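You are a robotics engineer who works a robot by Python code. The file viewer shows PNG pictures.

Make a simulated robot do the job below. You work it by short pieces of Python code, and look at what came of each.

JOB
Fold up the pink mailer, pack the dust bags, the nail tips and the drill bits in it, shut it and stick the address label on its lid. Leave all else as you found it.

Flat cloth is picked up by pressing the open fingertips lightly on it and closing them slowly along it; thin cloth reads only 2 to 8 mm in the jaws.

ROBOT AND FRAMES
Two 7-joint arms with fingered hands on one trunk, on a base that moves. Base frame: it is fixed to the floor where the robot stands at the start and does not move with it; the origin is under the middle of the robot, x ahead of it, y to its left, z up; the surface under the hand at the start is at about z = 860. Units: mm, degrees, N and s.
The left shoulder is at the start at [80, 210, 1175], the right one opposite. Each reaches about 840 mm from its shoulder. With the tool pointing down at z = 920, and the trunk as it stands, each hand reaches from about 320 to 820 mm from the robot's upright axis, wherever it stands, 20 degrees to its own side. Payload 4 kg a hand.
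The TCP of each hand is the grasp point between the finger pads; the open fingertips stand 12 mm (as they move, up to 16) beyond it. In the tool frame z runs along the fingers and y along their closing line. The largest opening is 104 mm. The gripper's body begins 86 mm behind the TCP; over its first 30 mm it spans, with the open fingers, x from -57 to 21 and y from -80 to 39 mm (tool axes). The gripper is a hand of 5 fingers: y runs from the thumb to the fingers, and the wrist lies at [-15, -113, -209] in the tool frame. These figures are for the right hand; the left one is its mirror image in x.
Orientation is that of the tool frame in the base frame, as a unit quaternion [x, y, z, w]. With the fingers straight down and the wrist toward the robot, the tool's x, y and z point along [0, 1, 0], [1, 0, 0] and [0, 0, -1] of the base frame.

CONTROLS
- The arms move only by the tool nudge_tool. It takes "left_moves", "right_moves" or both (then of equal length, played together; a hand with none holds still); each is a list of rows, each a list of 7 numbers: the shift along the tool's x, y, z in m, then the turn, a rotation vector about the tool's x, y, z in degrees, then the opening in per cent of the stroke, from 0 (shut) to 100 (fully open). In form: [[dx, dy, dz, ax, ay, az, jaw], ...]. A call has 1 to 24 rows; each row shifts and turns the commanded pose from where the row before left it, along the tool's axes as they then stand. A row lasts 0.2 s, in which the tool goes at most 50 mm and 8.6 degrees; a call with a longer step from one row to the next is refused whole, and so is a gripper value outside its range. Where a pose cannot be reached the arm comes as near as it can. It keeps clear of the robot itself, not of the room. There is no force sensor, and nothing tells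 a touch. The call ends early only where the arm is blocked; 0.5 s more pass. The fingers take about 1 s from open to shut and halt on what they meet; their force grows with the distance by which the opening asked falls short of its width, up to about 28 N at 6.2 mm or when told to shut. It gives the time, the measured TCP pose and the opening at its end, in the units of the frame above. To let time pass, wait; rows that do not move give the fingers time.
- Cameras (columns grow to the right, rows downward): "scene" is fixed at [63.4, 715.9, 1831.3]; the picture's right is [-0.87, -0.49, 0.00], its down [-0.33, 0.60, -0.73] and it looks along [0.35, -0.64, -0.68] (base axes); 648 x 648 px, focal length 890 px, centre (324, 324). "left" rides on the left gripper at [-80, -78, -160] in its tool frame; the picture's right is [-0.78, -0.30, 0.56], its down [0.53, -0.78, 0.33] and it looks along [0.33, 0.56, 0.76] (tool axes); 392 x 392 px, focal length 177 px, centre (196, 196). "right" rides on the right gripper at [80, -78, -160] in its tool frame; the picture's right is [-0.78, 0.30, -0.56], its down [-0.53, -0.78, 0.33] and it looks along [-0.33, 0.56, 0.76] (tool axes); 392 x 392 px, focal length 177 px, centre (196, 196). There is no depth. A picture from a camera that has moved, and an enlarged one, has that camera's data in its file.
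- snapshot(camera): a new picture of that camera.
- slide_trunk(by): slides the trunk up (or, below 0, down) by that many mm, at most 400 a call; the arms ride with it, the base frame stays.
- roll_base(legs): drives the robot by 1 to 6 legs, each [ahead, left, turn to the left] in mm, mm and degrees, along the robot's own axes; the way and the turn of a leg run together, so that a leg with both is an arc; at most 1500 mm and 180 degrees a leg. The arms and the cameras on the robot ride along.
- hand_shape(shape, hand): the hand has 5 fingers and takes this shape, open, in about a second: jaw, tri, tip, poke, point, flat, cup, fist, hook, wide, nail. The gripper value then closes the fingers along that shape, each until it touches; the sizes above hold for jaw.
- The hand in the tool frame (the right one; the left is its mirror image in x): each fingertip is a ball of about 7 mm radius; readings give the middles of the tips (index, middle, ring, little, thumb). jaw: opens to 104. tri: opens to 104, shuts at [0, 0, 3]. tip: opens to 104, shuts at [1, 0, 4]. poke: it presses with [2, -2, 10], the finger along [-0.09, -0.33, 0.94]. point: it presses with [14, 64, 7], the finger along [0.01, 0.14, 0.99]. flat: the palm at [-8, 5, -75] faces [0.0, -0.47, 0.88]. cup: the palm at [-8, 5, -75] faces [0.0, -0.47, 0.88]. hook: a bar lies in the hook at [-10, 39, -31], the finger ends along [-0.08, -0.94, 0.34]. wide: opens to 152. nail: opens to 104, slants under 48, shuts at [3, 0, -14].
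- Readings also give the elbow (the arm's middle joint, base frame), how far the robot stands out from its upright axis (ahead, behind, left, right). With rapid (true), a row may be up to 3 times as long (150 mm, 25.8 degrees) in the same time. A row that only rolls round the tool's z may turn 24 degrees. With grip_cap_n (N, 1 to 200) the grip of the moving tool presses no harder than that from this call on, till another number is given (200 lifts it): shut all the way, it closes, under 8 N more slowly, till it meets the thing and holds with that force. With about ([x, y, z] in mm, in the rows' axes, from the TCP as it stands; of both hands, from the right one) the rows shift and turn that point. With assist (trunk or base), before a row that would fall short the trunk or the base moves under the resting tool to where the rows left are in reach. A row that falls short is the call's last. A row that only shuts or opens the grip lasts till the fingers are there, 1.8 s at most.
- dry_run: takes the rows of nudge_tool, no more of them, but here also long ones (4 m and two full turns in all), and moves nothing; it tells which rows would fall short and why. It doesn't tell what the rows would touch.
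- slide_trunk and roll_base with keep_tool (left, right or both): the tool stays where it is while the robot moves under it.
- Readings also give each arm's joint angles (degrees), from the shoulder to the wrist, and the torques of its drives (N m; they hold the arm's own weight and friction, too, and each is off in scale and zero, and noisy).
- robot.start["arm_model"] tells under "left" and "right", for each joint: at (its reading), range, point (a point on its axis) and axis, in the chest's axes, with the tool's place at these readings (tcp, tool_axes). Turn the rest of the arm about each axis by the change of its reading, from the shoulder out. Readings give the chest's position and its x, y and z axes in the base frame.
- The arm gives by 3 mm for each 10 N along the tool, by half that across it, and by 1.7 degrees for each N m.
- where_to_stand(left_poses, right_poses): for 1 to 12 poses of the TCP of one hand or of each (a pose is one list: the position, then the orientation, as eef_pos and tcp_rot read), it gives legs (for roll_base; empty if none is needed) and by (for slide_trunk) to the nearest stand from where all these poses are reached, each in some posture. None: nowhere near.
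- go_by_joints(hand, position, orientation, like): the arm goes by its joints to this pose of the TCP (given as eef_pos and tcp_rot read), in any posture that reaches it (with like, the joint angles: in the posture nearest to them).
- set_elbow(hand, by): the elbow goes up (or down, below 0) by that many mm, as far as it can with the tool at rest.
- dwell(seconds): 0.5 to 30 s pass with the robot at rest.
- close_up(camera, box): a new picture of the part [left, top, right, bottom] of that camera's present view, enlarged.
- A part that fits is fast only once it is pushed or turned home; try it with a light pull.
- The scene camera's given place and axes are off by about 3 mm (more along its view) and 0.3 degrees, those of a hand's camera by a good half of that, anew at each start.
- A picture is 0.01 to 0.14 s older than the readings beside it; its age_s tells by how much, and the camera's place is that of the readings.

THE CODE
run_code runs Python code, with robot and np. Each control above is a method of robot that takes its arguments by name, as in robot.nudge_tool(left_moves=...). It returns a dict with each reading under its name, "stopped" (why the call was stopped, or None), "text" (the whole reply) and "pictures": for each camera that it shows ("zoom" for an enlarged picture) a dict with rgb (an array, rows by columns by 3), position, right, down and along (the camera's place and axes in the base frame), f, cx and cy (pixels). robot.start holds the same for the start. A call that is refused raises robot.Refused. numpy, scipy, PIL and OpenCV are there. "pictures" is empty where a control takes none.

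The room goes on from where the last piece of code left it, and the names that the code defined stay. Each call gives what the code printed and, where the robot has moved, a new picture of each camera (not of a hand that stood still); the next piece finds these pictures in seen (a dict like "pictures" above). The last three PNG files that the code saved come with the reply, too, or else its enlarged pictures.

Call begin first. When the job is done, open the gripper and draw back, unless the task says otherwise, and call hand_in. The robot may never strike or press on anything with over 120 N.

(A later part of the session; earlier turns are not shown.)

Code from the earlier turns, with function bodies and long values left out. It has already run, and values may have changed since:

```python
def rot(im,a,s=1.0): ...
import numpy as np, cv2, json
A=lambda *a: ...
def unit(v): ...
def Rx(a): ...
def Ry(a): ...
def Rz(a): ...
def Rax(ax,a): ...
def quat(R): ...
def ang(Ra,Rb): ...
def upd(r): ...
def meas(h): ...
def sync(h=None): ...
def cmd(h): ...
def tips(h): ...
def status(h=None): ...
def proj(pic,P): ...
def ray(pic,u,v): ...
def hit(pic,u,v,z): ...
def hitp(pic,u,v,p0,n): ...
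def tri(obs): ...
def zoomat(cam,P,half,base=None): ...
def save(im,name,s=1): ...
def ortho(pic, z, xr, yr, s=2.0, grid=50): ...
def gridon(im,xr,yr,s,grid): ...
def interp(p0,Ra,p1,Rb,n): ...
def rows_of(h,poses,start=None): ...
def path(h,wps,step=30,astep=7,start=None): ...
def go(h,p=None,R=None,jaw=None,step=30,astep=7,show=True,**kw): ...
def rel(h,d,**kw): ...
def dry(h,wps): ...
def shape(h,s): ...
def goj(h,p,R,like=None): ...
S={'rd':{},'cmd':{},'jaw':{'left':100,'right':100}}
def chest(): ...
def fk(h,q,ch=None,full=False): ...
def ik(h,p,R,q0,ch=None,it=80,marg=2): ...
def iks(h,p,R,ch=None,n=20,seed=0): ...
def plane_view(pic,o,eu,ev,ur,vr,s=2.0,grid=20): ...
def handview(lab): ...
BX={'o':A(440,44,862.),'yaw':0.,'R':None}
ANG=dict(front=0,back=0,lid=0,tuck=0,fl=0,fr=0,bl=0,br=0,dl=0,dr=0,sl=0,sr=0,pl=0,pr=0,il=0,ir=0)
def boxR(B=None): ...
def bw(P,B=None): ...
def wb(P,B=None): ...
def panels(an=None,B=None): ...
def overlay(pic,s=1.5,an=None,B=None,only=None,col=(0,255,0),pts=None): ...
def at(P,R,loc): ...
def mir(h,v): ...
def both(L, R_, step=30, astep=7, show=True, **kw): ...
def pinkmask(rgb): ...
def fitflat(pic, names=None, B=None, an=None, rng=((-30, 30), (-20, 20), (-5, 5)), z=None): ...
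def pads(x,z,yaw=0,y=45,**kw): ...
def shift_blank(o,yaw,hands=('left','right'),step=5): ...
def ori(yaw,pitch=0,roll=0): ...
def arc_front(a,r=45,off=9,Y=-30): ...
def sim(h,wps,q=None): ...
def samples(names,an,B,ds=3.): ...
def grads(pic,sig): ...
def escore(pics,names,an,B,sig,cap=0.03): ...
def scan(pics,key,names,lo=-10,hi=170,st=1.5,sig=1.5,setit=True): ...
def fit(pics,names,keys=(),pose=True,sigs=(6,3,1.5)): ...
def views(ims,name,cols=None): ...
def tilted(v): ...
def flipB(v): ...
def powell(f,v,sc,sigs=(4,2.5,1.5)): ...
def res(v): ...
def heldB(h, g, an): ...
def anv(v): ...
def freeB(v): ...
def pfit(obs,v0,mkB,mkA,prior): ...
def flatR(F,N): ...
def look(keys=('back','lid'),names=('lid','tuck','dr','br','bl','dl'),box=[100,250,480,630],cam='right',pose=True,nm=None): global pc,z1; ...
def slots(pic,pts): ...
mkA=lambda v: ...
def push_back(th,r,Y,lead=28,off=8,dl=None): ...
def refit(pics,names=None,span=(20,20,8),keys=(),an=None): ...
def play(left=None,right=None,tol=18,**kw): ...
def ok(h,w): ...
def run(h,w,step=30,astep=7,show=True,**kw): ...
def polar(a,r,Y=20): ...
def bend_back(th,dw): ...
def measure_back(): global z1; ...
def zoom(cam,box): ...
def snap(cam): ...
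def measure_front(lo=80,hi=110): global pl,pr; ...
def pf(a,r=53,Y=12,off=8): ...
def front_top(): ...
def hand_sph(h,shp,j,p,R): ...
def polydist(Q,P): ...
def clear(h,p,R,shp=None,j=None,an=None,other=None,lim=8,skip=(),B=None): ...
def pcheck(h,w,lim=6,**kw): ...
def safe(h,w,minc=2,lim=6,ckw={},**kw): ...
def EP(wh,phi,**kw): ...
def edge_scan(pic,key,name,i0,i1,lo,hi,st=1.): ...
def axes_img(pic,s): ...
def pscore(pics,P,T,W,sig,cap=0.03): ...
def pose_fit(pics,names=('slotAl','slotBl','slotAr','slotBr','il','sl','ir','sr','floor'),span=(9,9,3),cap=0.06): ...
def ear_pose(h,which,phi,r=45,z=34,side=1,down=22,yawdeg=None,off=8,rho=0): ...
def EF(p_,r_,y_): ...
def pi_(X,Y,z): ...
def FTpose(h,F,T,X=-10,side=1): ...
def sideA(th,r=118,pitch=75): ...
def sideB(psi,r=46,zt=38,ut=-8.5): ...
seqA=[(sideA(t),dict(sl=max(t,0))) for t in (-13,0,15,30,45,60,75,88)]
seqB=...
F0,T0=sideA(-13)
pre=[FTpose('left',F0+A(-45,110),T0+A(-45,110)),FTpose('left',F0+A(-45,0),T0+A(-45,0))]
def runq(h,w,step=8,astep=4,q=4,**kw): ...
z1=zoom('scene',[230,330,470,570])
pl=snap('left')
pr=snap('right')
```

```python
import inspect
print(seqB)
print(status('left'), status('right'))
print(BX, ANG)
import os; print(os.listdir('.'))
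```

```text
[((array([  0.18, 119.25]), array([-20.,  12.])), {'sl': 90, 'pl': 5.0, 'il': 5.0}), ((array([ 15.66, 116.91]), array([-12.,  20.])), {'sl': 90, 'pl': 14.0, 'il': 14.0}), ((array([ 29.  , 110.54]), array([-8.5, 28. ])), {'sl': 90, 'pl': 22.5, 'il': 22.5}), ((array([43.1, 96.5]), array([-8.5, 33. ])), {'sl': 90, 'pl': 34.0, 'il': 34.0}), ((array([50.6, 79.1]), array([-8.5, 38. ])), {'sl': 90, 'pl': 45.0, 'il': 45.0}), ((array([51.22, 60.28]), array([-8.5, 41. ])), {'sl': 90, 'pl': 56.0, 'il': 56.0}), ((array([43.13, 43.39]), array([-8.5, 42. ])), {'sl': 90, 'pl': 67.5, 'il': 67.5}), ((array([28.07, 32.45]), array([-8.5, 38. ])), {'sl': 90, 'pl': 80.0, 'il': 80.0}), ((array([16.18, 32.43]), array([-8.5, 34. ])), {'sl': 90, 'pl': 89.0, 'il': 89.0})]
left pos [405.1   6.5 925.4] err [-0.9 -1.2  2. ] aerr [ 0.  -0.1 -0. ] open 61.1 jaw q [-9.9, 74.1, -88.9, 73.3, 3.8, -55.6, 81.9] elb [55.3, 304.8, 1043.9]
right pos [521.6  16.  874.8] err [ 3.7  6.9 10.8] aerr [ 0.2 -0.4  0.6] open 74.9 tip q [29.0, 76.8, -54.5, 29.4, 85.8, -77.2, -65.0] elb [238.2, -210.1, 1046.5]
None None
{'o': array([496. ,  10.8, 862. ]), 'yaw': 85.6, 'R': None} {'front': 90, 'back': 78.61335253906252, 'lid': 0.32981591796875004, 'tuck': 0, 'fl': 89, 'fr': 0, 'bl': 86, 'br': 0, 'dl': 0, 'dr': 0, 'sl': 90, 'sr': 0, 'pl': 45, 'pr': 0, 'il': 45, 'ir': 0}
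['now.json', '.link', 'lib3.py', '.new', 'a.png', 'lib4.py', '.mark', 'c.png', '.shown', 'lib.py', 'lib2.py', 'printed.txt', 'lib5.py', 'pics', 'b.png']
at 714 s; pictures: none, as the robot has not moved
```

```python
t=open('lib.py').read(); print(t[:t.index('def ortho')])
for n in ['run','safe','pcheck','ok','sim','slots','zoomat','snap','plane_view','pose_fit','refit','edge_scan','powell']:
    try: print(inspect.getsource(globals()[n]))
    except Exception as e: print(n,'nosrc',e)
ps=snap('scene'); pl=snap('left'); pr=snap('right')
views([overlay(pl,2),overlay(pr,2)],'a.png'); save(zoomat('scene',bw([0,0,30]),200)['rgb'] if False else ps['rgb'],'b.png')
```

```text
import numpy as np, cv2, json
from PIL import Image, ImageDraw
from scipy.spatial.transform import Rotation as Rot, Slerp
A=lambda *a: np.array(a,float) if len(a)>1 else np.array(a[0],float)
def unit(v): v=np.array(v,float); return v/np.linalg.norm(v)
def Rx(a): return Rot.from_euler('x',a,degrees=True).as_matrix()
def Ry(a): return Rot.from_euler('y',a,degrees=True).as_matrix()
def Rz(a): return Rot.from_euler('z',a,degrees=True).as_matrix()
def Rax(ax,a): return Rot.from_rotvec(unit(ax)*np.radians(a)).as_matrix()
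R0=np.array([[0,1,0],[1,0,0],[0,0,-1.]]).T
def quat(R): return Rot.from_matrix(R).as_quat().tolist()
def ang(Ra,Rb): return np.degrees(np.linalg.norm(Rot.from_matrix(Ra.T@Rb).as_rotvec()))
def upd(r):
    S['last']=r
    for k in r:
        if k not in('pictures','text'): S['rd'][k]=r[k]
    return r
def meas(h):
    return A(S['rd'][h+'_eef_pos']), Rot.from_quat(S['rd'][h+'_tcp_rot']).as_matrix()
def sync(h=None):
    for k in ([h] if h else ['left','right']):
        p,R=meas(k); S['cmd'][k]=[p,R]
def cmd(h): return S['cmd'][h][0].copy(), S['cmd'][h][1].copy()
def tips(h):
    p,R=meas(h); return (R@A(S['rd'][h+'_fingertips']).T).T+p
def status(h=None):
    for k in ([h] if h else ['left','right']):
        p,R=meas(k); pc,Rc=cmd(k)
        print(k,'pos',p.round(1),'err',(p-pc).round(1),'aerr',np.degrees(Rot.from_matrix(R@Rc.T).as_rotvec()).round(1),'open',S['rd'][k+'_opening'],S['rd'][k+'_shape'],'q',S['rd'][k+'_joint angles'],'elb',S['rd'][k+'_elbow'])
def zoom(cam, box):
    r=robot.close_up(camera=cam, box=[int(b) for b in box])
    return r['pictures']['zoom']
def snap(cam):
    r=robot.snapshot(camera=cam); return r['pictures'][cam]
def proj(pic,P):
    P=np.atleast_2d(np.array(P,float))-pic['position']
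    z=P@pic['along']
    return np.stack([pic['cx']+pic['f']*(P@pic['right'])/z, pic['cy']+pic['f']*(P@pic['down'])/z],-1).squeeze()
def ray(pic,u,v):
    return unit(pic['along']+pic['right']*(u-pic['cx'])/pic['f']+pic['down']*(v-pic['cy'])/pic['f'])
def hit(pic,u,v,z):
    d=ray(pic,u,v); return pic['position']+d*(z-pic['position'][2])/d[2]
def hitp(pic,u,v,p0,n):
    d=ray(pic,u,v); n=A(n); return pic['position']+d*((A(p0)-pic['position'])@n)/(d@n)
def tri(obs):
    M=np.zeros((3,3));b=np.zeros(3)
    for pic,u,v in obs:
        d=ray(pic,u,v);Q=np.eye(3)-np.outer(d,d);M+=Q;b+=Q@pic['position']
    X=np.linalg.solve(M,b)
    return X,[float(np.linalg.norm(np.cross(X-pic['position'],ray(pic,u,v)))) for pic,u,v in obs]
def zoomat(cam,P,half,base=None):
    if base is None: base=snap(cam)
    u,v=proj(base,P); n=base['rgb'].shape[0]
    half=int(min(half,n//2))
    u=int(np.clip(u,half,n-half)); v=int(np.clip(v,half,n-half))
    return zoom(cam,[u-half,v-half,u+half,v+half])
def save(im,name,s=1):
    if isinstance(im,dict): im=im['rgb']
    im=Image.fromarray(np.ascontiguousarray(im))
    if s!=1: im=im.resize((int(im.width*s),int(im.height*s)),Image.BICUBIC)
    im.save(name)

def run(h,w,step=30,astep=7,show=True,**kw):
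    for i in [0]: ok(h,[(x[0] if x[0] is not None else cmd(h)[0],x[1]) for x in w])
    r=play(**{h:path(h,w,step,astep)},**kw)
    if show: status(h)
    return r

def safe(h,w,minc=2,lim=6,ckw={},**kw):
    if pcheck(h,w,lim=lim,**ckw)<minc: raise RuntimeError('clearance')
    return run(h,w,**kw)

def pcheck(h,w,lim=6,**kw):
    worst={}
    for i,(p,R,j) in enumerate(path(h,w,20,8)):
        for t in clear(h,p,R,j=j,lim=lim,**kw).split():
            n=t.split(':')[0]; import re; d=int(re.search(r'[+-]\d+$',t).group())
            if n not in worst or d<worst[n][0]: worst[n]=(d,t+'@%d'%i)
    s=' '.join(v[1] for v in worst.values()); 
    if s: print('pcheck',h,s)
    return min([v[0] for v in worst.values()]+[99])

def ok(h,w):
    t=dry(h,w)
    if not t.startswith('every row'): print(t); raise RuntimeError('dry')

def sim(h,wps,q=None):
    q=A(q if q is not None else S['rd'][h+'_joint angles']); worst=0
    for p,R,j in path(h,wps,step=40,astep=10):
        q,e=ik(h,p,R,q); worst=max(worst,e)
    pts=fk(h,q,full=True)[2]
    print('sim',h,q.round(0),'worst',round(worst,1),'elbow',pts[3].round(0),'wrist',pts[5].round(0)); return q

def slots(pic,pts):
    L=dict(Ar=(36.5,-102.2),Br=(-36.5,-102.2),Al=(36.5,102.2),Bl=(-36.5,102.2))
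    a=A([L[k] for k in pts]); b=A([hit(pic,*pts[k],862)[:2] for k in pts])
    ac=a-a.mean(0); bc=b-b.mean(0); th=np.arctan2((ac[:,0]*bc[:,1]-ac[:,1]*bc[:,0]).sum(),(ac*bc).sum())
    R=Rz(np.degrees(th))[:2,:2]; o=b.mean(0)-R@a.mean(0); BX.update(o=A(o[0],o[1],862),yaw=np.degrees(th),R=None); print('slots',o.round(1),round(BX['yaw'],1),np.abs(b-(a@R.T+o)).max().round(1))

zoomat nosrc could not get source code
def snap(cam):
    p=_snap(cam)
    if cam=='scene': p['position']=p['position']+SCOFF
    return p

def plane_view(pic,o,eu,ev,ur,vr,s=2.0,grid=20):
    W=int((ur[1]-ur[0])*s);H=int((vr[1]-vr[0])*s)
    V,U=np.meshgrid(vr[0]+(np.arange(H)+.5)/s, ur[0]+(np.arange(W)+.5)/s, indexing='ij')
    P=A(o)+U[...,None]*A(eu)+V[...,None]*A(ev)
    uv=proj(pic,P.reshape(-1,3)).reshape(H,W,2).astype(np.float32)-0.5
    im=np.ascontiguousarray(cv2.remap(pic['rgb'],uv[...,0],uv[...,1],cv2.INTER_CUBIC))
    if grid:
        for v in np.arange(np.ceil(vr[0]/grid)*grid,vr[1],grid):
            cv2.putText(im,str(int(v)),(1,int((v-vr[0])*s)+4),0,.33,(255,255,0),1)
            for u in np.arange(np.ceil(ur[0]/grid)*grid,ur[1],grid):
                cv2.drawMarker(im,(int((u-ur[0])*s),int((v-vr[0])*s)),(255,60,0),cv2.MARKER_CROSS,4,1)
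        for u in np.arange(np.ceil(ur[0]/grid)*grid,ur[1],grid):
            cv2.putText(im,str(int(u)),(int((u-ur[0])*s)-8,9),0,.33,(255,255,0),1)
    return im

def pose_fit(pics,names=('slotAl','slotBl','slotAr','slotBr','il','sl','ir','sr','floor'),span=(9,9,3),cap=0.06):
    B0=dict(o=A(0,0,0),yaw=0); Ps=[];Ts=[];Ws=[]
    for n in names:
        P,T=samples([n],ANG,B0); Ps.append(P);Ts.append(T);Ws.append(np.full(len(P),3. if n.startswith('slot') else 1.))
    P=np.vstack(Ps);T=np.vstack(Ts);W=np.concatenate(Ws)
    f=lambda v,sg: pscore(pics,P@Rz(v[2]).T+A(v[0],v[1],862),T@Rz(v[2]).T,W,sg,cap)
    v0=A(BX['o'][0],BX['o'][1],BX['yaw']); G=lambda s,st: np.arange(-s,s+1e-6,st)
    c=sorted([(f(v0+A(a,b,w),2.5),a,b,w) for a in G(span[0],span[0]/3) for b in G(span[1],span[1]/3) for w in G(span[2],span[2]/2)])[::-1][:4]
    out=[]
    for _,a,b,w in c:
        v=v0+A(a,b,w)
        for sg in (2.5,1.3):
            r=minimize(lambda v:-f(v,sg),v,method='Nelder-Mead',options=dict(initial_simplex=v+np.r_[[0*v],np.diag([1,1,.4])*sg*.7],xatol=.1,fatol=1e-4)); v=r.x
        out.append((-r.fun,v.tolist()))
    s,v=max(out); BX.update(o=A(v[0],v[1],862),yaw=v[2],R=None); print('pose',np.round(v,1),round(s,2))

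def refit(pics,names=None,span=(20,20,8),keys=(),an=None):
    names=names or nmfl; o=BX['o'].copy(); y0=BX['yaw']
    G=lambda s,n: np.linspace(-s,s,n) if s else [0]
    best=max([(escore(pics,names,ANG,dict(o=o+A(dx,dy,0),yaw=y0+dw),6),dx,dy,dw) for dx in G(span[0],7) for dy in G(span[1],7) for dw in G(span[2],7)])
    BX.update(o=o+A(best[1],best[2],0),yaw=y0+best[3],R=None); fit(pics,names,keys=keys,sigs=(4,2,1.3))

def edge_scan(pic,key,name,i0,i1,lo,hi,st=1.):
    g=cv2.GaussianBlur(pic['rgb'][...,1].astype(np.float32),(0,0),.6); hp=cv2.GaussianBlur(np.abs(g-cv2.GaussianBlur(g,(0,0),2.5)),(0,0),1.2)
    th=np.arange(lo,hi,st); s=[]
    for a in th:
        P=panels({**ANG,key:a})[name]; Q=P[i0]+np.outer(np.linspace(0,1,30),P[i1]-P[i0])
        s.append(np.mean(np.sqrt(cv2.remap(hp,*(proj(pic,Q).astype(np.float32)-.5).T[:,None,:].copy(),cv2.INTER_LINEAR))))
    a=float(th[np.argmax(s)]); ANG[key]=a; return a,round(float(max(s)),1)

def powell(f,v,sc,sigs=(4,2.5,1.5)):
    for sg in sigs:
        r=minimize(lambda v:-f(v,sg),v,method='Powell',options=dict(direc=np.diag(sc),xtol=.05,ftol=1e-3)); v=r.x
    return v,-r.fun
at 714 s; pictures: a.png, b.png
```

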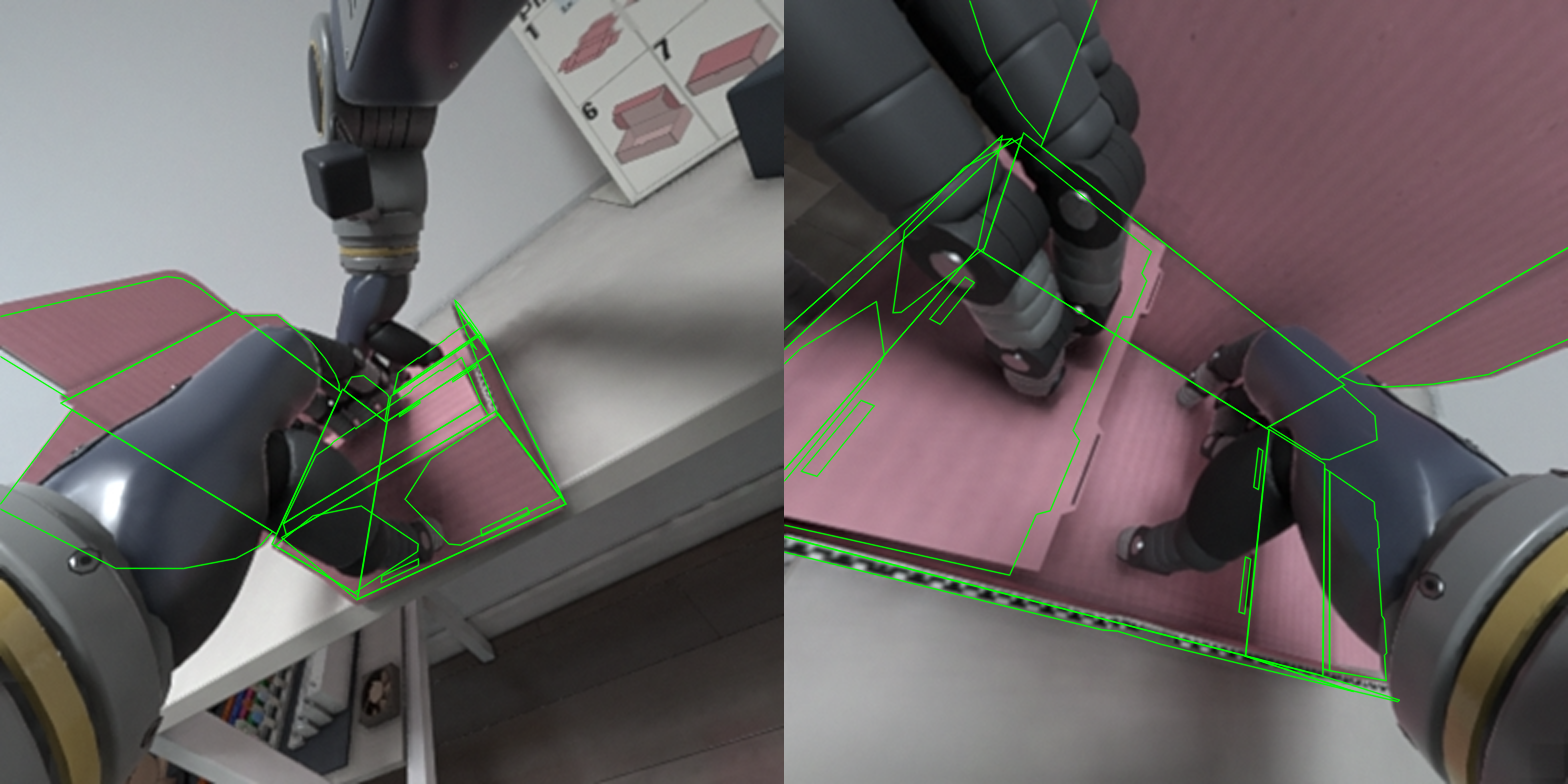

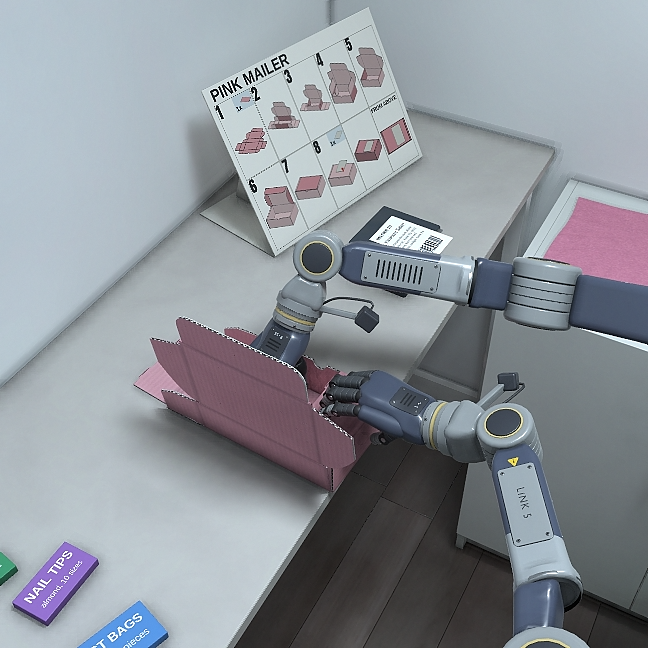

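```python
w=[FTpose('left',*ft) for ft,an in seqB[5:7]]
ok('left',[(p,R) for p,R,j in w])
runq('left',w)
ANG.update(seqB[6][1])
pl=snap('left'); pr=snap('right')
views([overlay(pl,2),overlay(pr,2,only=['il','sl','pl','slotAl','slotBl','front','floor'])],'a.png')
print(wb(tips('left')).round(0))
```

```text
left pos [403.2   6.2 909.1] err [-1.  -1.6  0.9] aerr [-0.   0.2 -0.1] open 37.7 jaw q [-21.7, 83.5, -78.3, 46.2, 51.8, -64.2, 43.4] elb [80.2, 248.7, 1092.5]
[[-18.  66.  43.]
 [ -0.  65.  43.]
 [ 17.  65.  48.]
 [ 31.  64.  60.]
 [-11. 118.  43.]]
at 717 s; pictures: scene, left, a.png
```

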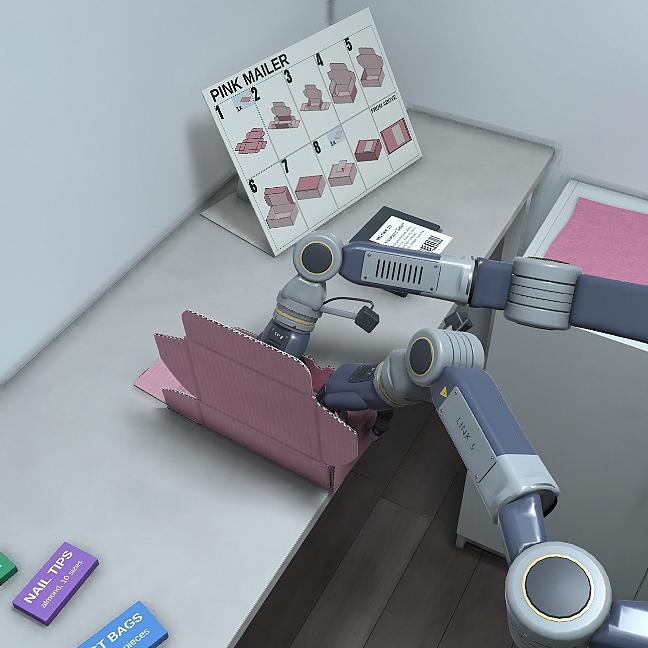

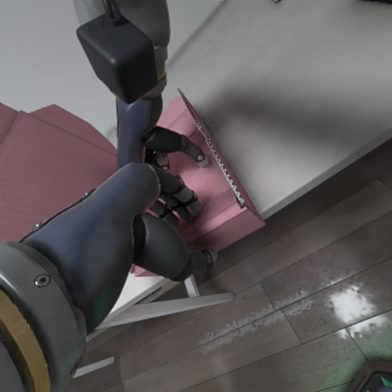

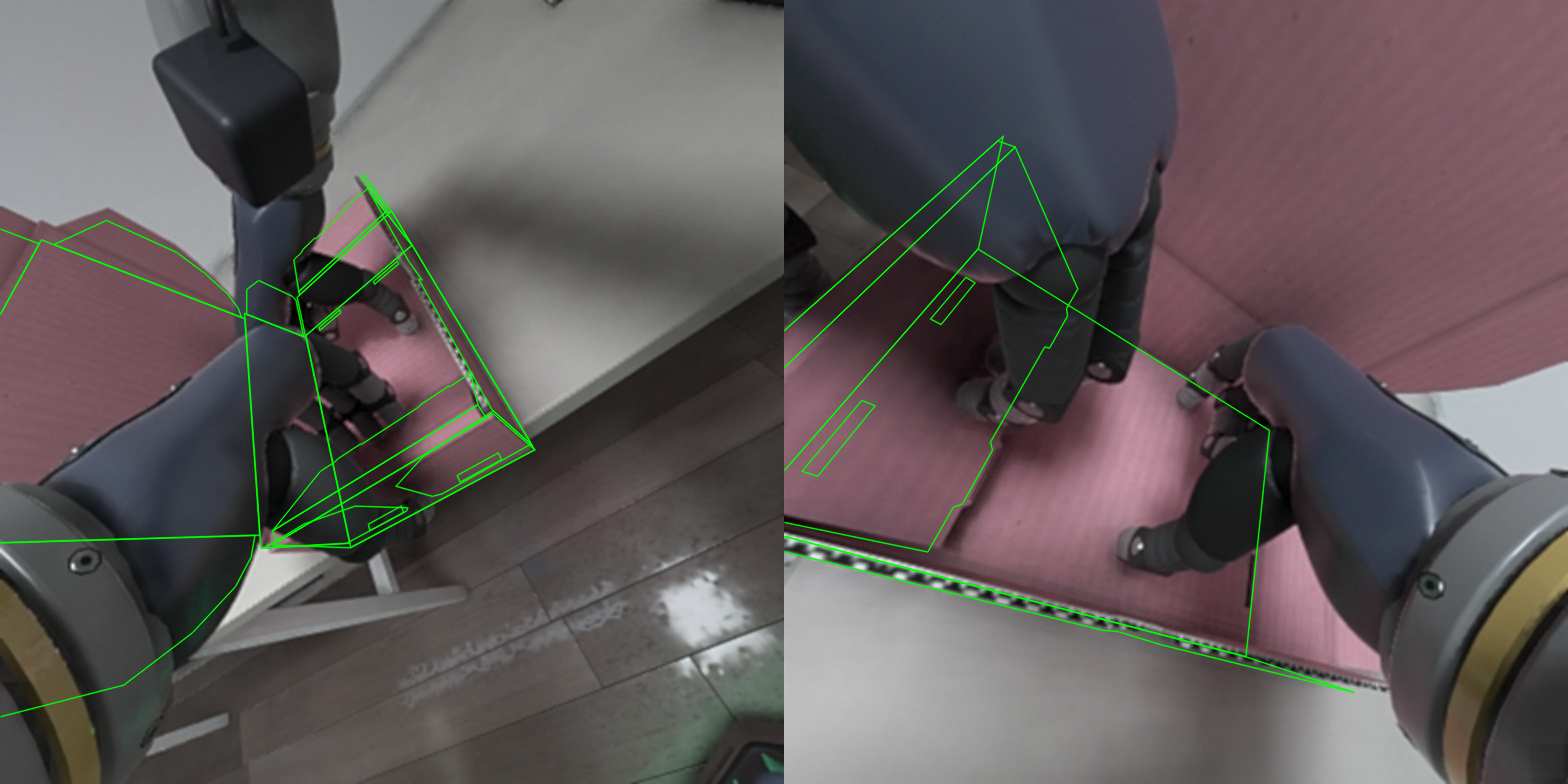

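```python
w=[FTpose('left',*ft) for ft,an in seqB[7:]]
ok('left',[(p,R) for p,R,j in w])
runq('left',w,step=5,astep=3)
ANG.update(seqB[8][1])
pl=snap('left'); pr=snap('right')
z=zoomat('right',bw([-20,100,15]),75)
views([overlay(pl,2),overlay(pr,2,only=['il','sl','pl','slotAl','slotBl','front','floor'])],'a.png'); save(z,'b.png',2)
print(wb(tips('left')).round(0), S['jaw'])
```

```text
left pos [389.8   7.8 899. ] err [-1.3 -1.   0.3] aerr [ 0.1  0.  -0.4] open 29.9 jaw q [-22.6, 84.6, -79.2, 43.8, 57.5, -67.2, 40.4] elb [80.0, 241.0, 1093.6]
[[-17.  84.  33.]
 [ -0.  84.  32.]
 [ 17.  86.  36.]
 [ 32.  85.  47.]
 [-11. 121.  37.]] {'left': 12.0, 'right': 72.0}
at 719 s; pictures: scene, left, a.png, b.png
```

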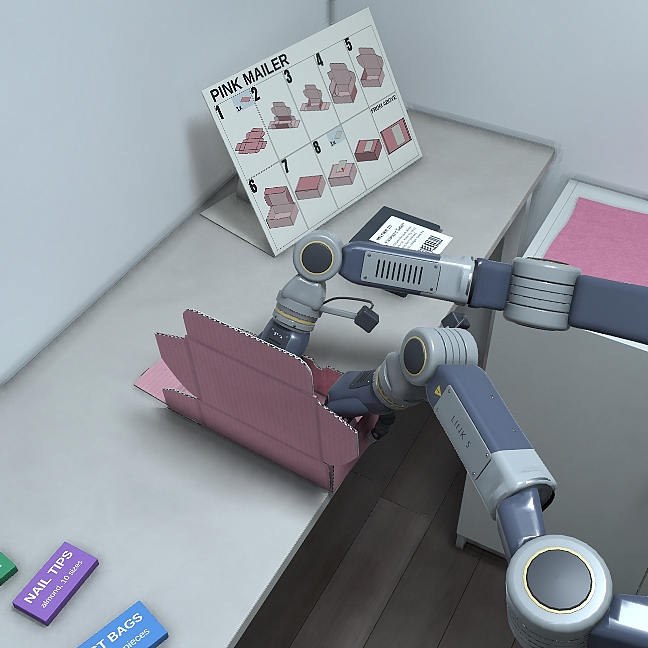

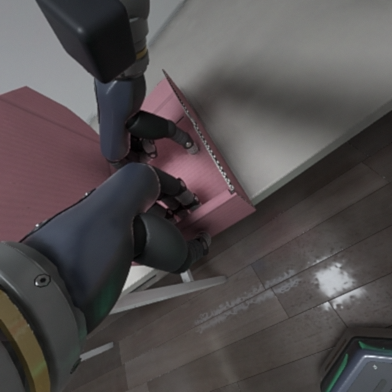

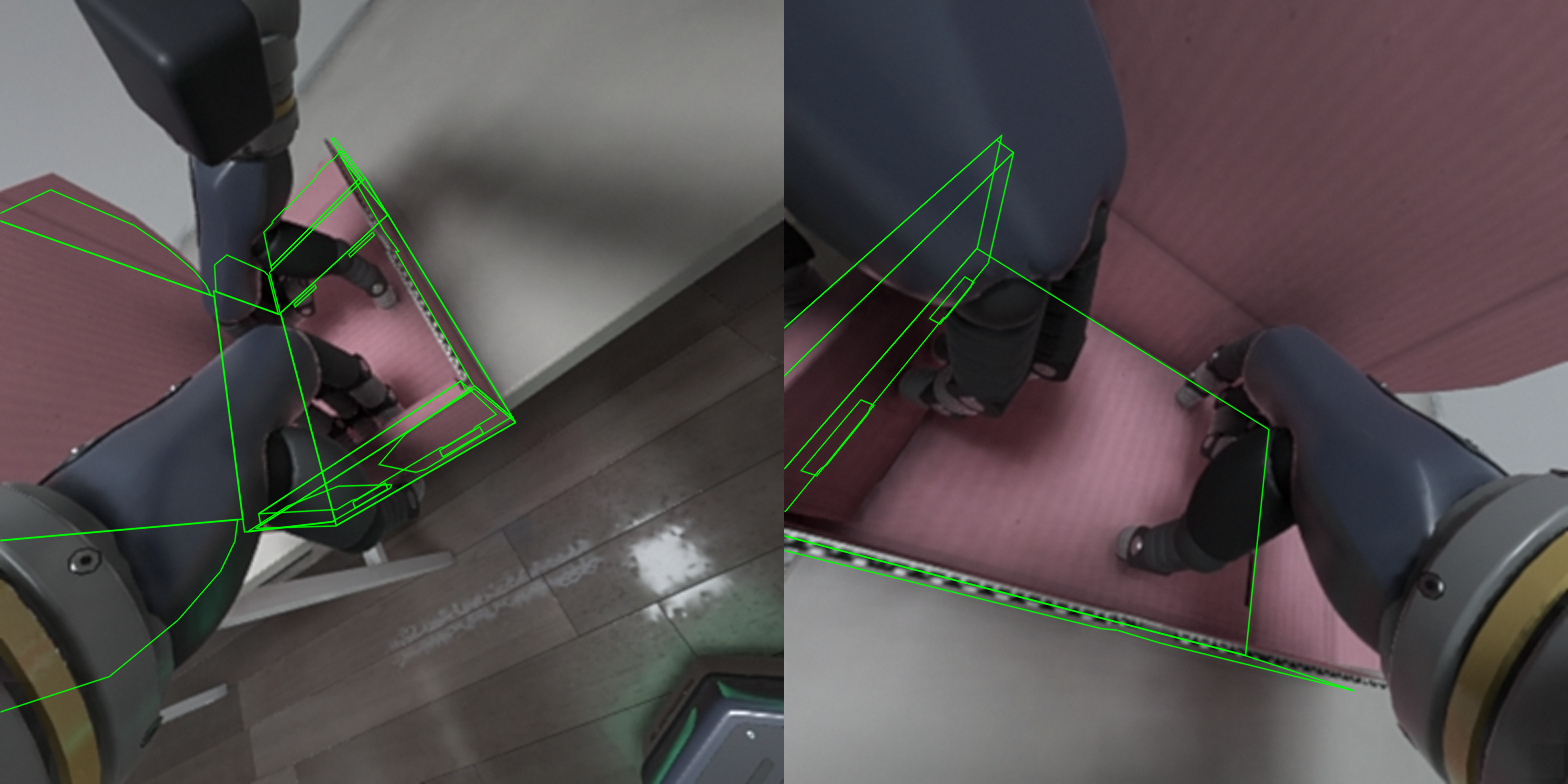

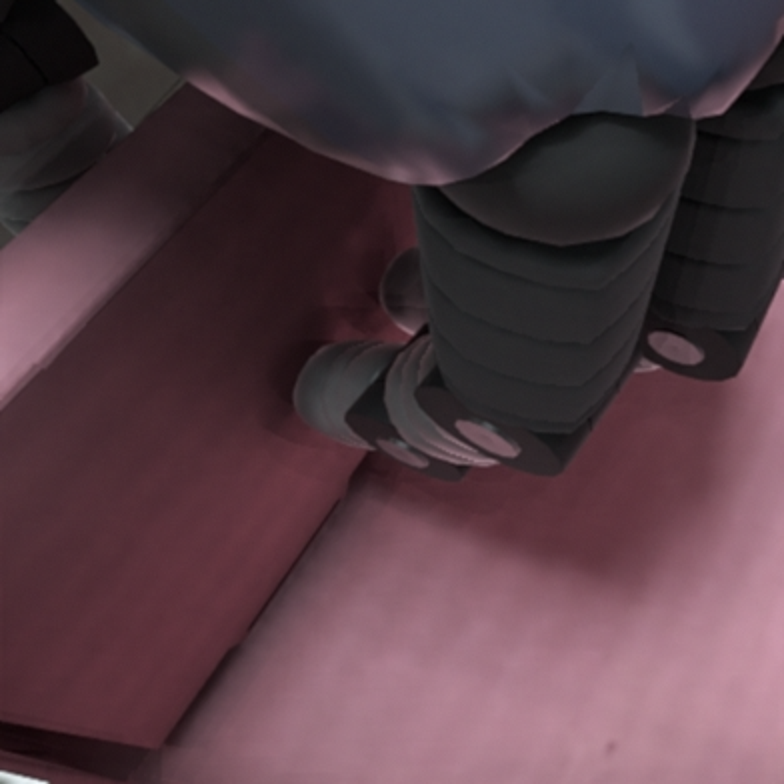

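```python
for u,v in [(160,747),(245,637),(345,490)]:
    for zz in (863,866,870): print((u,v),zz,wb(hit(z,u/2,v/2,zz)).round(1))
for u,v in [(0,410),(265,132),(0,270),(180,80)]:
    print((u,v),wb(hit(z,u/2,v/2,930)).round(1))
z2=zoomat('left',bw([-50,105,45]),55)
save(z2,'a.png',2)
zs=zoomat('scene',bw([20,90,45]),70); save(zs,'b.png',1.3)
print(z['rgb'].shape, wb(z['position']), wb(z2['position']))
print(S['rd'])
```

```text
(160, 747) 863 [-61.4  84.7   1. ]
(160, 747) 866 [-61.4  84.3   4. ]
(160, 747) 870 [-61.5  83.8   8. ]
(245, 637) 863 [-45.9  84.1   1. ]
(245, 637) 866 [-46.2  83.7   4. ]
(245, 637) 870 [-46.6  83.2   8. ]
(345, 490) 863 [-22.3  84.6   1. ]
(345, 490) 866 [-23.   84.2   4. ]
(345, 490) 870 [-24.   83.6   8. ]
(0, 410) [-42.8  99.2  68. ]
(265, 132) [-9.2 99.9 68. ]
(0, 270) [-32.4 106.2  68. ]
(180, 80) [ -8.5 107.8  68. ]
(392, 392, 3) [-63.35  62.12 171.6 ] [-91.21 172.61 201.  ]
{'stopped': None, 'clock': 718.5, 'left_eef_pos': [389.8, 7.8, 899.0], 'left_tcp_rot': [0.736, 0.677, -0.021, -0.024], 'left_opening': 29.9, 'left_shape': 'jaw', 'left_fingertips': [[-5.7, 22.4, 2.7], [11.0, 22.1, 4.0], [28.5, 20.0, -0.1], [43.6, 19.5, -11.6], [0.1, -15.0, 1.0]], 'left_joint angles': [-22.6, 84.6, -79.2, 43.8, 57.5, -67.2, 40.4], 'left_joint torques': [-0.33, 14.46, 3.37, 1.68, 0.11, -0.43, 0.0], 'left_elbow': [80.0, 241.0, 1093.6], 'right_eef_pos': [521.8, 15.8, 874.8], 'right_tcp_rot': [0.079, 0.997, 0.003, 0.003], 'right_opening': 74.1, 'right_shape': 'tip', 'right_fingertips': [[-0.2, 45.0, 3.9], [-8.6, -4.3, -47.2], [-24.3, -6.9, -56.3], [-36.2, -7.9, -61.8], [3.0, -45.4, 2.7]], 'right_joint angles': [29.2, 76.9, -54.5, 29.9, 85.8, -77.4, -64.6], 'right_joint torques': [-0.37, 4.84, -1.57, 1.11, -1.28, -0.29, -0.19], 'right_elbow': [238.9, -210.3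, 1046.4], 'trunk travel left (down, up)': [-502.0, 338.0], 'robot x, y, heading': [-206.9, -11.0, 24.2], 'stands out': [739.0, 270.0, 293.0, 440.0], 'chest position': [-203.6, -8.7, 1125.7], 'chest axes': [[0.9135, 0.4069, -0.0014], [-0.4069, 0.9135, 0.001], [0.0017, -0.0003, 1.0]], 'arm_model': {'left': {'at': [-22.0, 77.34, 10.55, 77.21, -22.24, -115.4, -0.36], 'range': [[-107.0, 107.0], [-66.0, 124.0], [-147.0, 147.0], [2.0, 147.0], [-164.0, 164.0], [-115.0, 115.0], [-172.0, 172.0]], 'point': [[76.6, 211.6, 70.0], [76.8, 211.5, 0.0], [158.3, 178.6, -19.4], [343.1, 99.9, -84.0], [370.7, 108.2, 9.7], [464.4, 109.6, 190.9], [506.8, 109.5, 135.2]], 'axis': [[-0.0027, 0.0013, 1.0], [-0.3746, -0.9272, 0.0002], [-0.9052, 0.3658, 0.2162], [-0.3316, -0.9263, 0.1789], [-0.4595, -0.0071, -0.8881], [0.0049, -1.0, 0.0054], [-0.6052, 0.0014, 0.7961]], 'slides': [False, False, False, False, False, False, False], 'tcp': [578.8, 94.2, -17.8], 'tool_axes': [[0.0002, 1.0, -0.0016], [1.0, -0.0002, 0.0042], [0.0042, -0.0016, -1.0]]}, 'right': {'at': [58.85, 49.62, -17.87, 105.48, 42.7, -114.92, -11.58], 'range': [[-107.0, 107.0], [-66.0, 124.0], [-147.0, 147.0], [2.0, 147.0], [-164.0, 164.0], [-115.0, 115.0], [-172.0, 172.0]], 'point': [[76.6, -208.4, 70.6], [76.8, -208.5, 0.6], [112.4, -267.3, -57.6], [184.0, -397.0, -207.8], [216.7, -399.8, -115.4], [309.1, -436.6, 62.7], [351.5, -436.7, 7.0]], 'axis': [[0.0027, -0.0013, -1.0], [-0.8558, -0.5173, -0.0017], [0.3958, -0.6527, -0.646], [-0.7122, -0.6622, 0.2327], [0.453, -0.1805, 0.873], [-0.1598, -0.9799, -0.1197], [0.6045, -0.0013, -0.7966]], 'slides': [False, False, False, False, False, False, False], 'tcp': [423.3, -421.9, -146.1], 'tool_axes': [[-0.0002, 1.0, -0.0018], [1.0, 0.0002, 0.0034], [0.0034, -0.0017, -1.0]]}}, "left joints allow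 a turn about the tool's z of": [60.0, -50.0], 'left hand out of reach, approached as far as the arm can': "row 15 (row 15: the arm would meet the robot's body; short by 7.0 mm and 3.0 degrees)", "right joints allow a turn about the tool's z of": [150.0, -10.0], 'cut short': 'leg 1'}
at 719 s; pictures: a.png, b.png
```

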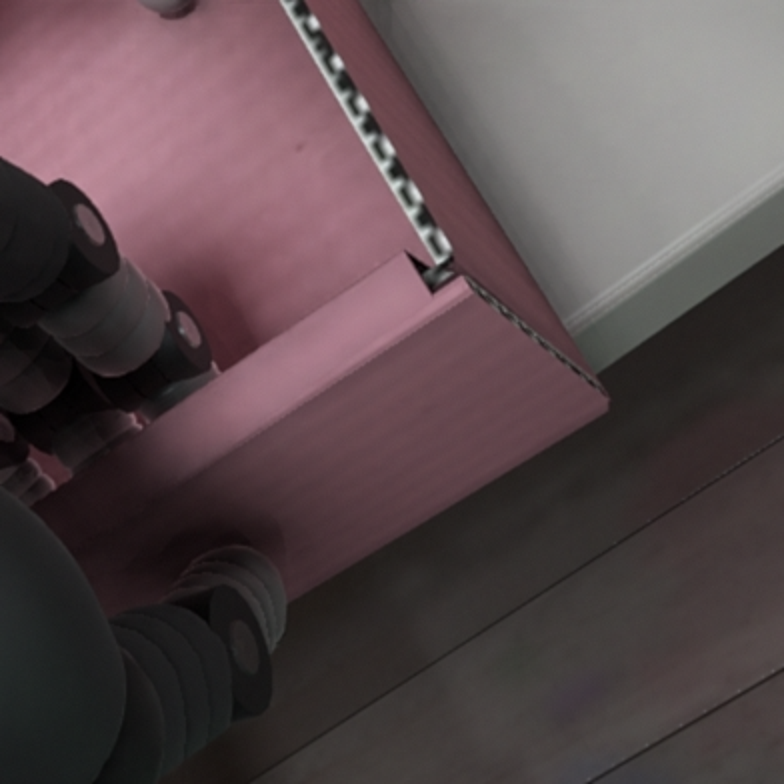

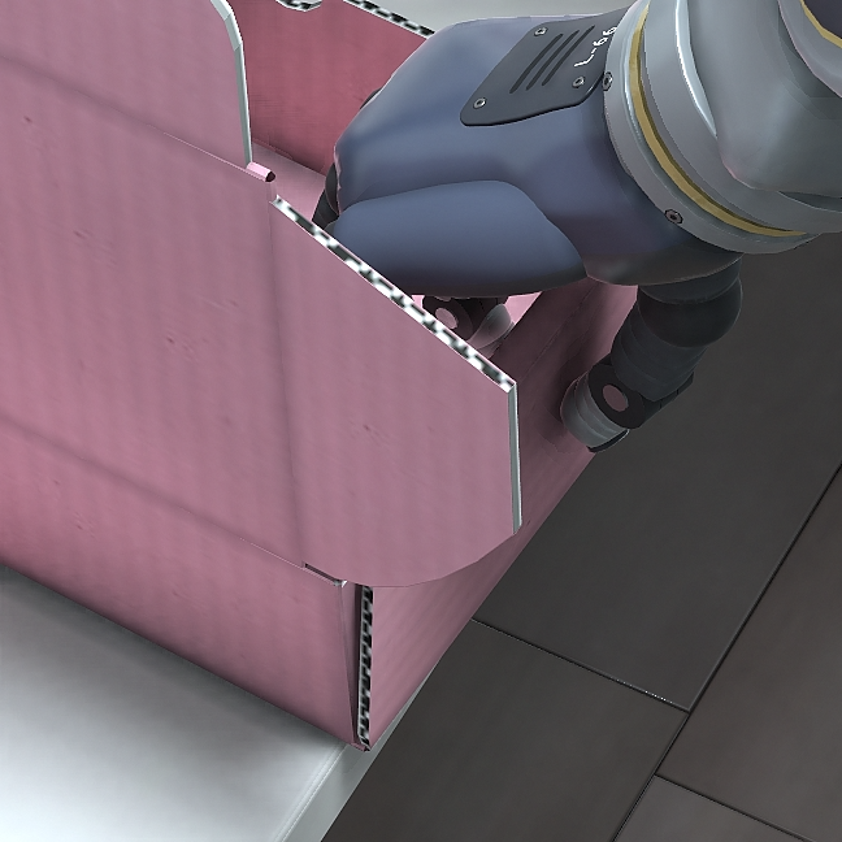

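```python
p,R=cmd('left')
r=play(left=[(p,R,0.),(p,R,0.),(p,R,0.)],grip_cap_n=200); status('left')
print(wb(tips('left')).round(0))
z=zoomat('right',bw([-20,100,15]),75); z2=zoomat('left',bw([-50,105,45]),55)
views([cv2.resize(z['rgb'],None,fx=2,fy=2,interpolation=cv2.INTER_CUBIC),cv2.resize(z2['rgb'],None,fx=2,fy=2,interpolation=cv2.INTER_CUBIC)],'a.png')
```

```text
left pos [388.2   8.6 897.7] err [-2.9 -0.2 -1. ] aerr [ 0.   0.3 -0.3] open 16.5 jaw q [-22.4, 84.5, -79.3, 44.1, 57.5, -67.3, 40.6] elb [80.9, 242.4, 1092.7]
[[-17.  93.  32.]
 [  0.  93.  32.]
 [ 17.  92.  35.]
 [ 33.  92.  47.]
 [-11. 113.  36.]]
at 720 s; pictures: scene, left, a.png
```

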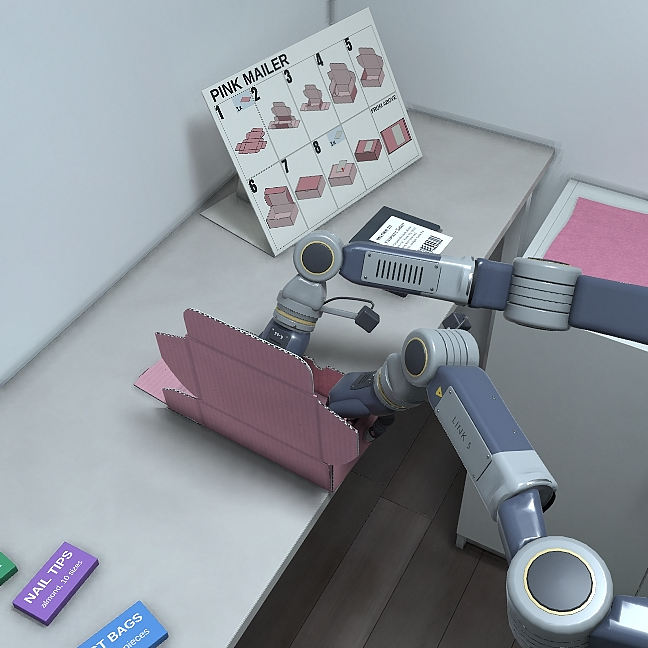

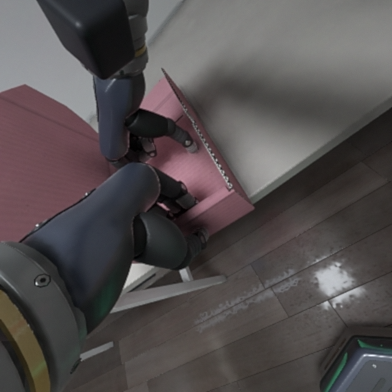

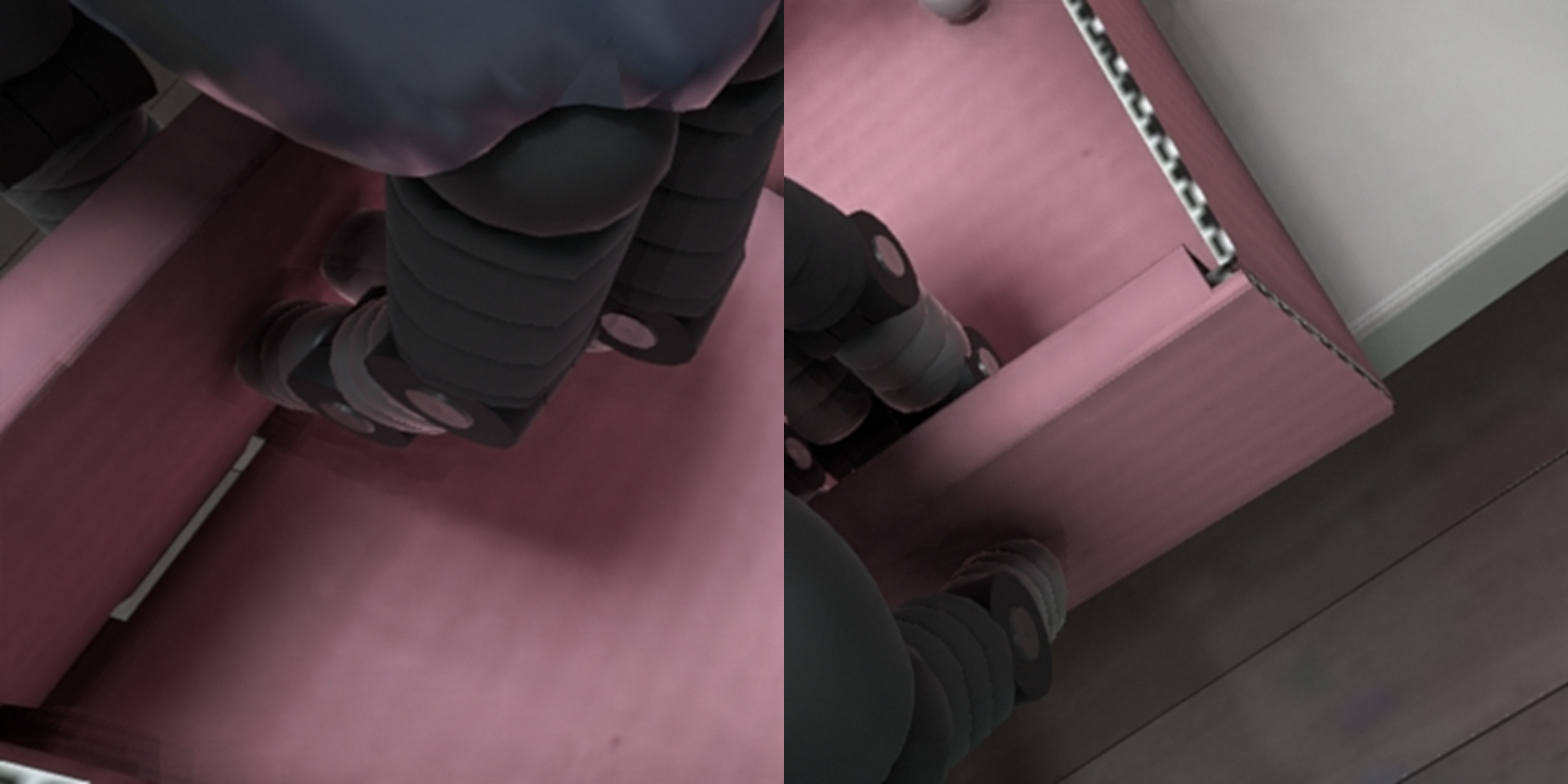

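```python
upd(robot.dwell(seconds=10))
p,R=cmd('left')
r=play(left=[(p,R,16.),(p,R,24.),(p,R,32.),(p,R,40.),(p,R,40.)]); status('left')
upd(robot.dwell(seconds=1))
print(wb(tips('left')).round(0))
z=zoomat('right',bw([-20,100,15]),75); z2=zoomat('left',bw([-50,105,45]),55)
views([cv2.resize(z['rgb'],None,fx=2,fy=2,interpolation=cv2.INTER_CUBIC),cv2.resize(z2['rgb'],None,fx=2,fy=2,interpolation=cv2.INTER_CUBIC)],'a.png')
```

```text
left pos [387.    7.3 900.1] err [-4.1 -1.5  1.4] aerr [ 0.1 -0.2 -0.2] open 40.9 jaw q [-22.1, 84.5, -79.3, 44.8, 57.1, -67.3, 41.1] elb [79.9, 244.8, 1093.8]
[[-16.  82.  32.]
 [ -1.  80.  33.]
 [ 16.  80.  36.]
 [ 31.  77.  48.]
 [-11. 138.  37.]]
at 735 s; pictures: scene, left, a.png
```

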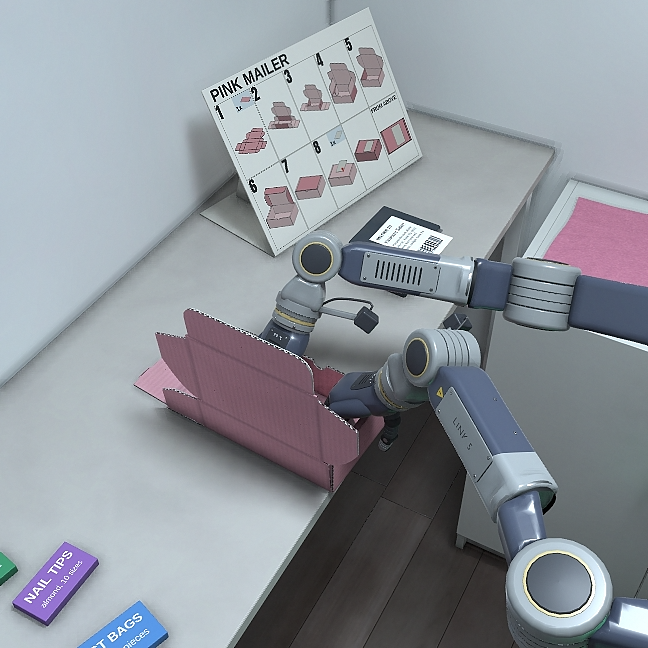

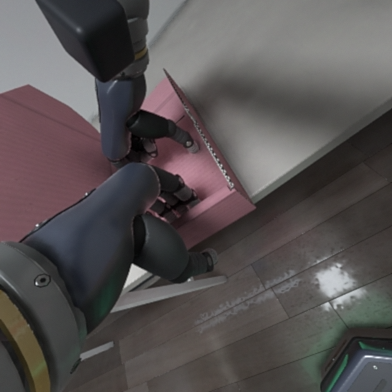

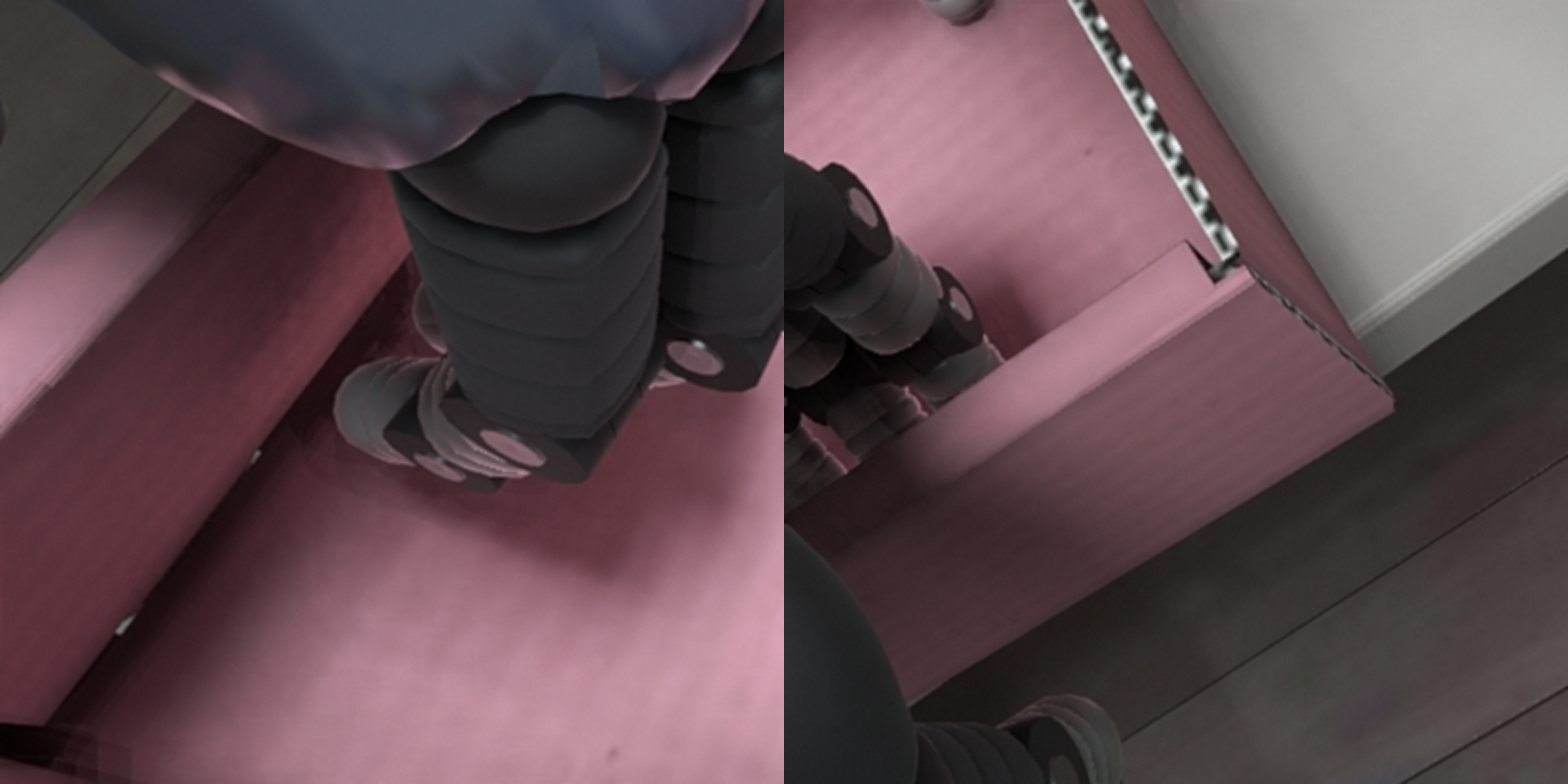

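```python
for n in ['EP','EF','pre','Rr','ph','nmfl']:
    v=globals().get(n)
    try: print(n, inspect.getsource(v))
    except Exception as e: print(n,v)
ANG.update(sl=90,pl=90,il=90,back=88,front=90,bl=90,fl=90)
sync('left')
p,R=cmd('left'); print(wb(p))
b=wb(p); b[1]=103.5
go('left',bw(b),R)
p,R=cmd('left')
play(left=[(p,R,0.)]*2,grip_cap_n=14); status('left')
rel('right',[0,0,20]); upd(robot.dwell(seconds=.5)); sync('right'); status('right')
p,R=cmd('right')
w=[(bw([-5,-35,35]),R,40.),(bw([-10,-45,130]),R,40.)]
pcheck('right',w)
```

```text
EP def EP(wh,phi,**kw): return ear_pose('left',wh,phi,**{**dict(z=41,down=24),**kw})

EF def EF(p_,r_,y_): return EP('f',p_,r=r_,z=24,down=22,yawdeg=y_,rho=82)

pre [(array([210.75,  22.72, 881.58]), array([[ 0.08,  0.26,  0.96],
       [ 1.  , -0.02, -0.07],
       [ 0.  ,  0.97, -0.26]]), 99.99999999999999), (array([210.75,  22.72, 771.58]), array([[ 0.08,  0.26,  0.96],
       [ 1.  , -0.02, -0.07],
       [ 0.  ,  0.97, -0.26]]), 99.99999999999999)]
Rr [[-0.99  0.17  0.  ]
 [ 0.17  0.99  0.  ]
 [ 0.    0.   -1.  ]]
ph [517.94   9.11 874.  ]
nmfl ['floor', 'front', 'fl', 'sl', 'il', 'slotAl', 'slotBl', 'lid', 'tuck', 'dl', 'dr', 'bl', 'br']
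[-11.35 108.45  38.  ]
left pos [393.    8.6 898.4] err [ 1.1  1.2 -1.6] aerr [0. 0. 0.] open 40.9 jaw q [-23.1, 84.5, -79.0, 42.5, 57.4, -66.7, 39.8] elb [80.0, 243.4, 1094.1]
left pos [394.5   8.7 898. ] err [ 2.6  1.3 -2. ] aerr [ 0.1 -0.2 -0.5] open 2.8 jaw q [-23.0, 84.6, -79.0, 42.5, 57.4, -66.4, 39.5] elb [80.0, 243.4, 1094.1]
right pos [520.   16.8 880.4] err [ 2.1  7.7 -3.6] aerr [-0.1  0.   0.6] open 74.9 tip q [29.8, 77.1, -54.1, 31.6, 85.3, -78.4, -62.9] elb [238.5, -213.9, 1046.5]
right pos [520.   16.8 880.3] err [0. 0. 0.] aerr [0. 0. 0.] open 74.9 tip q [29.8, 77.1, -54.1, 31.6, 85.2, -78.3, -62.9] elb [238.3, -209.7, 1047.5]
at 739 s; pictures: scene, right, left
```

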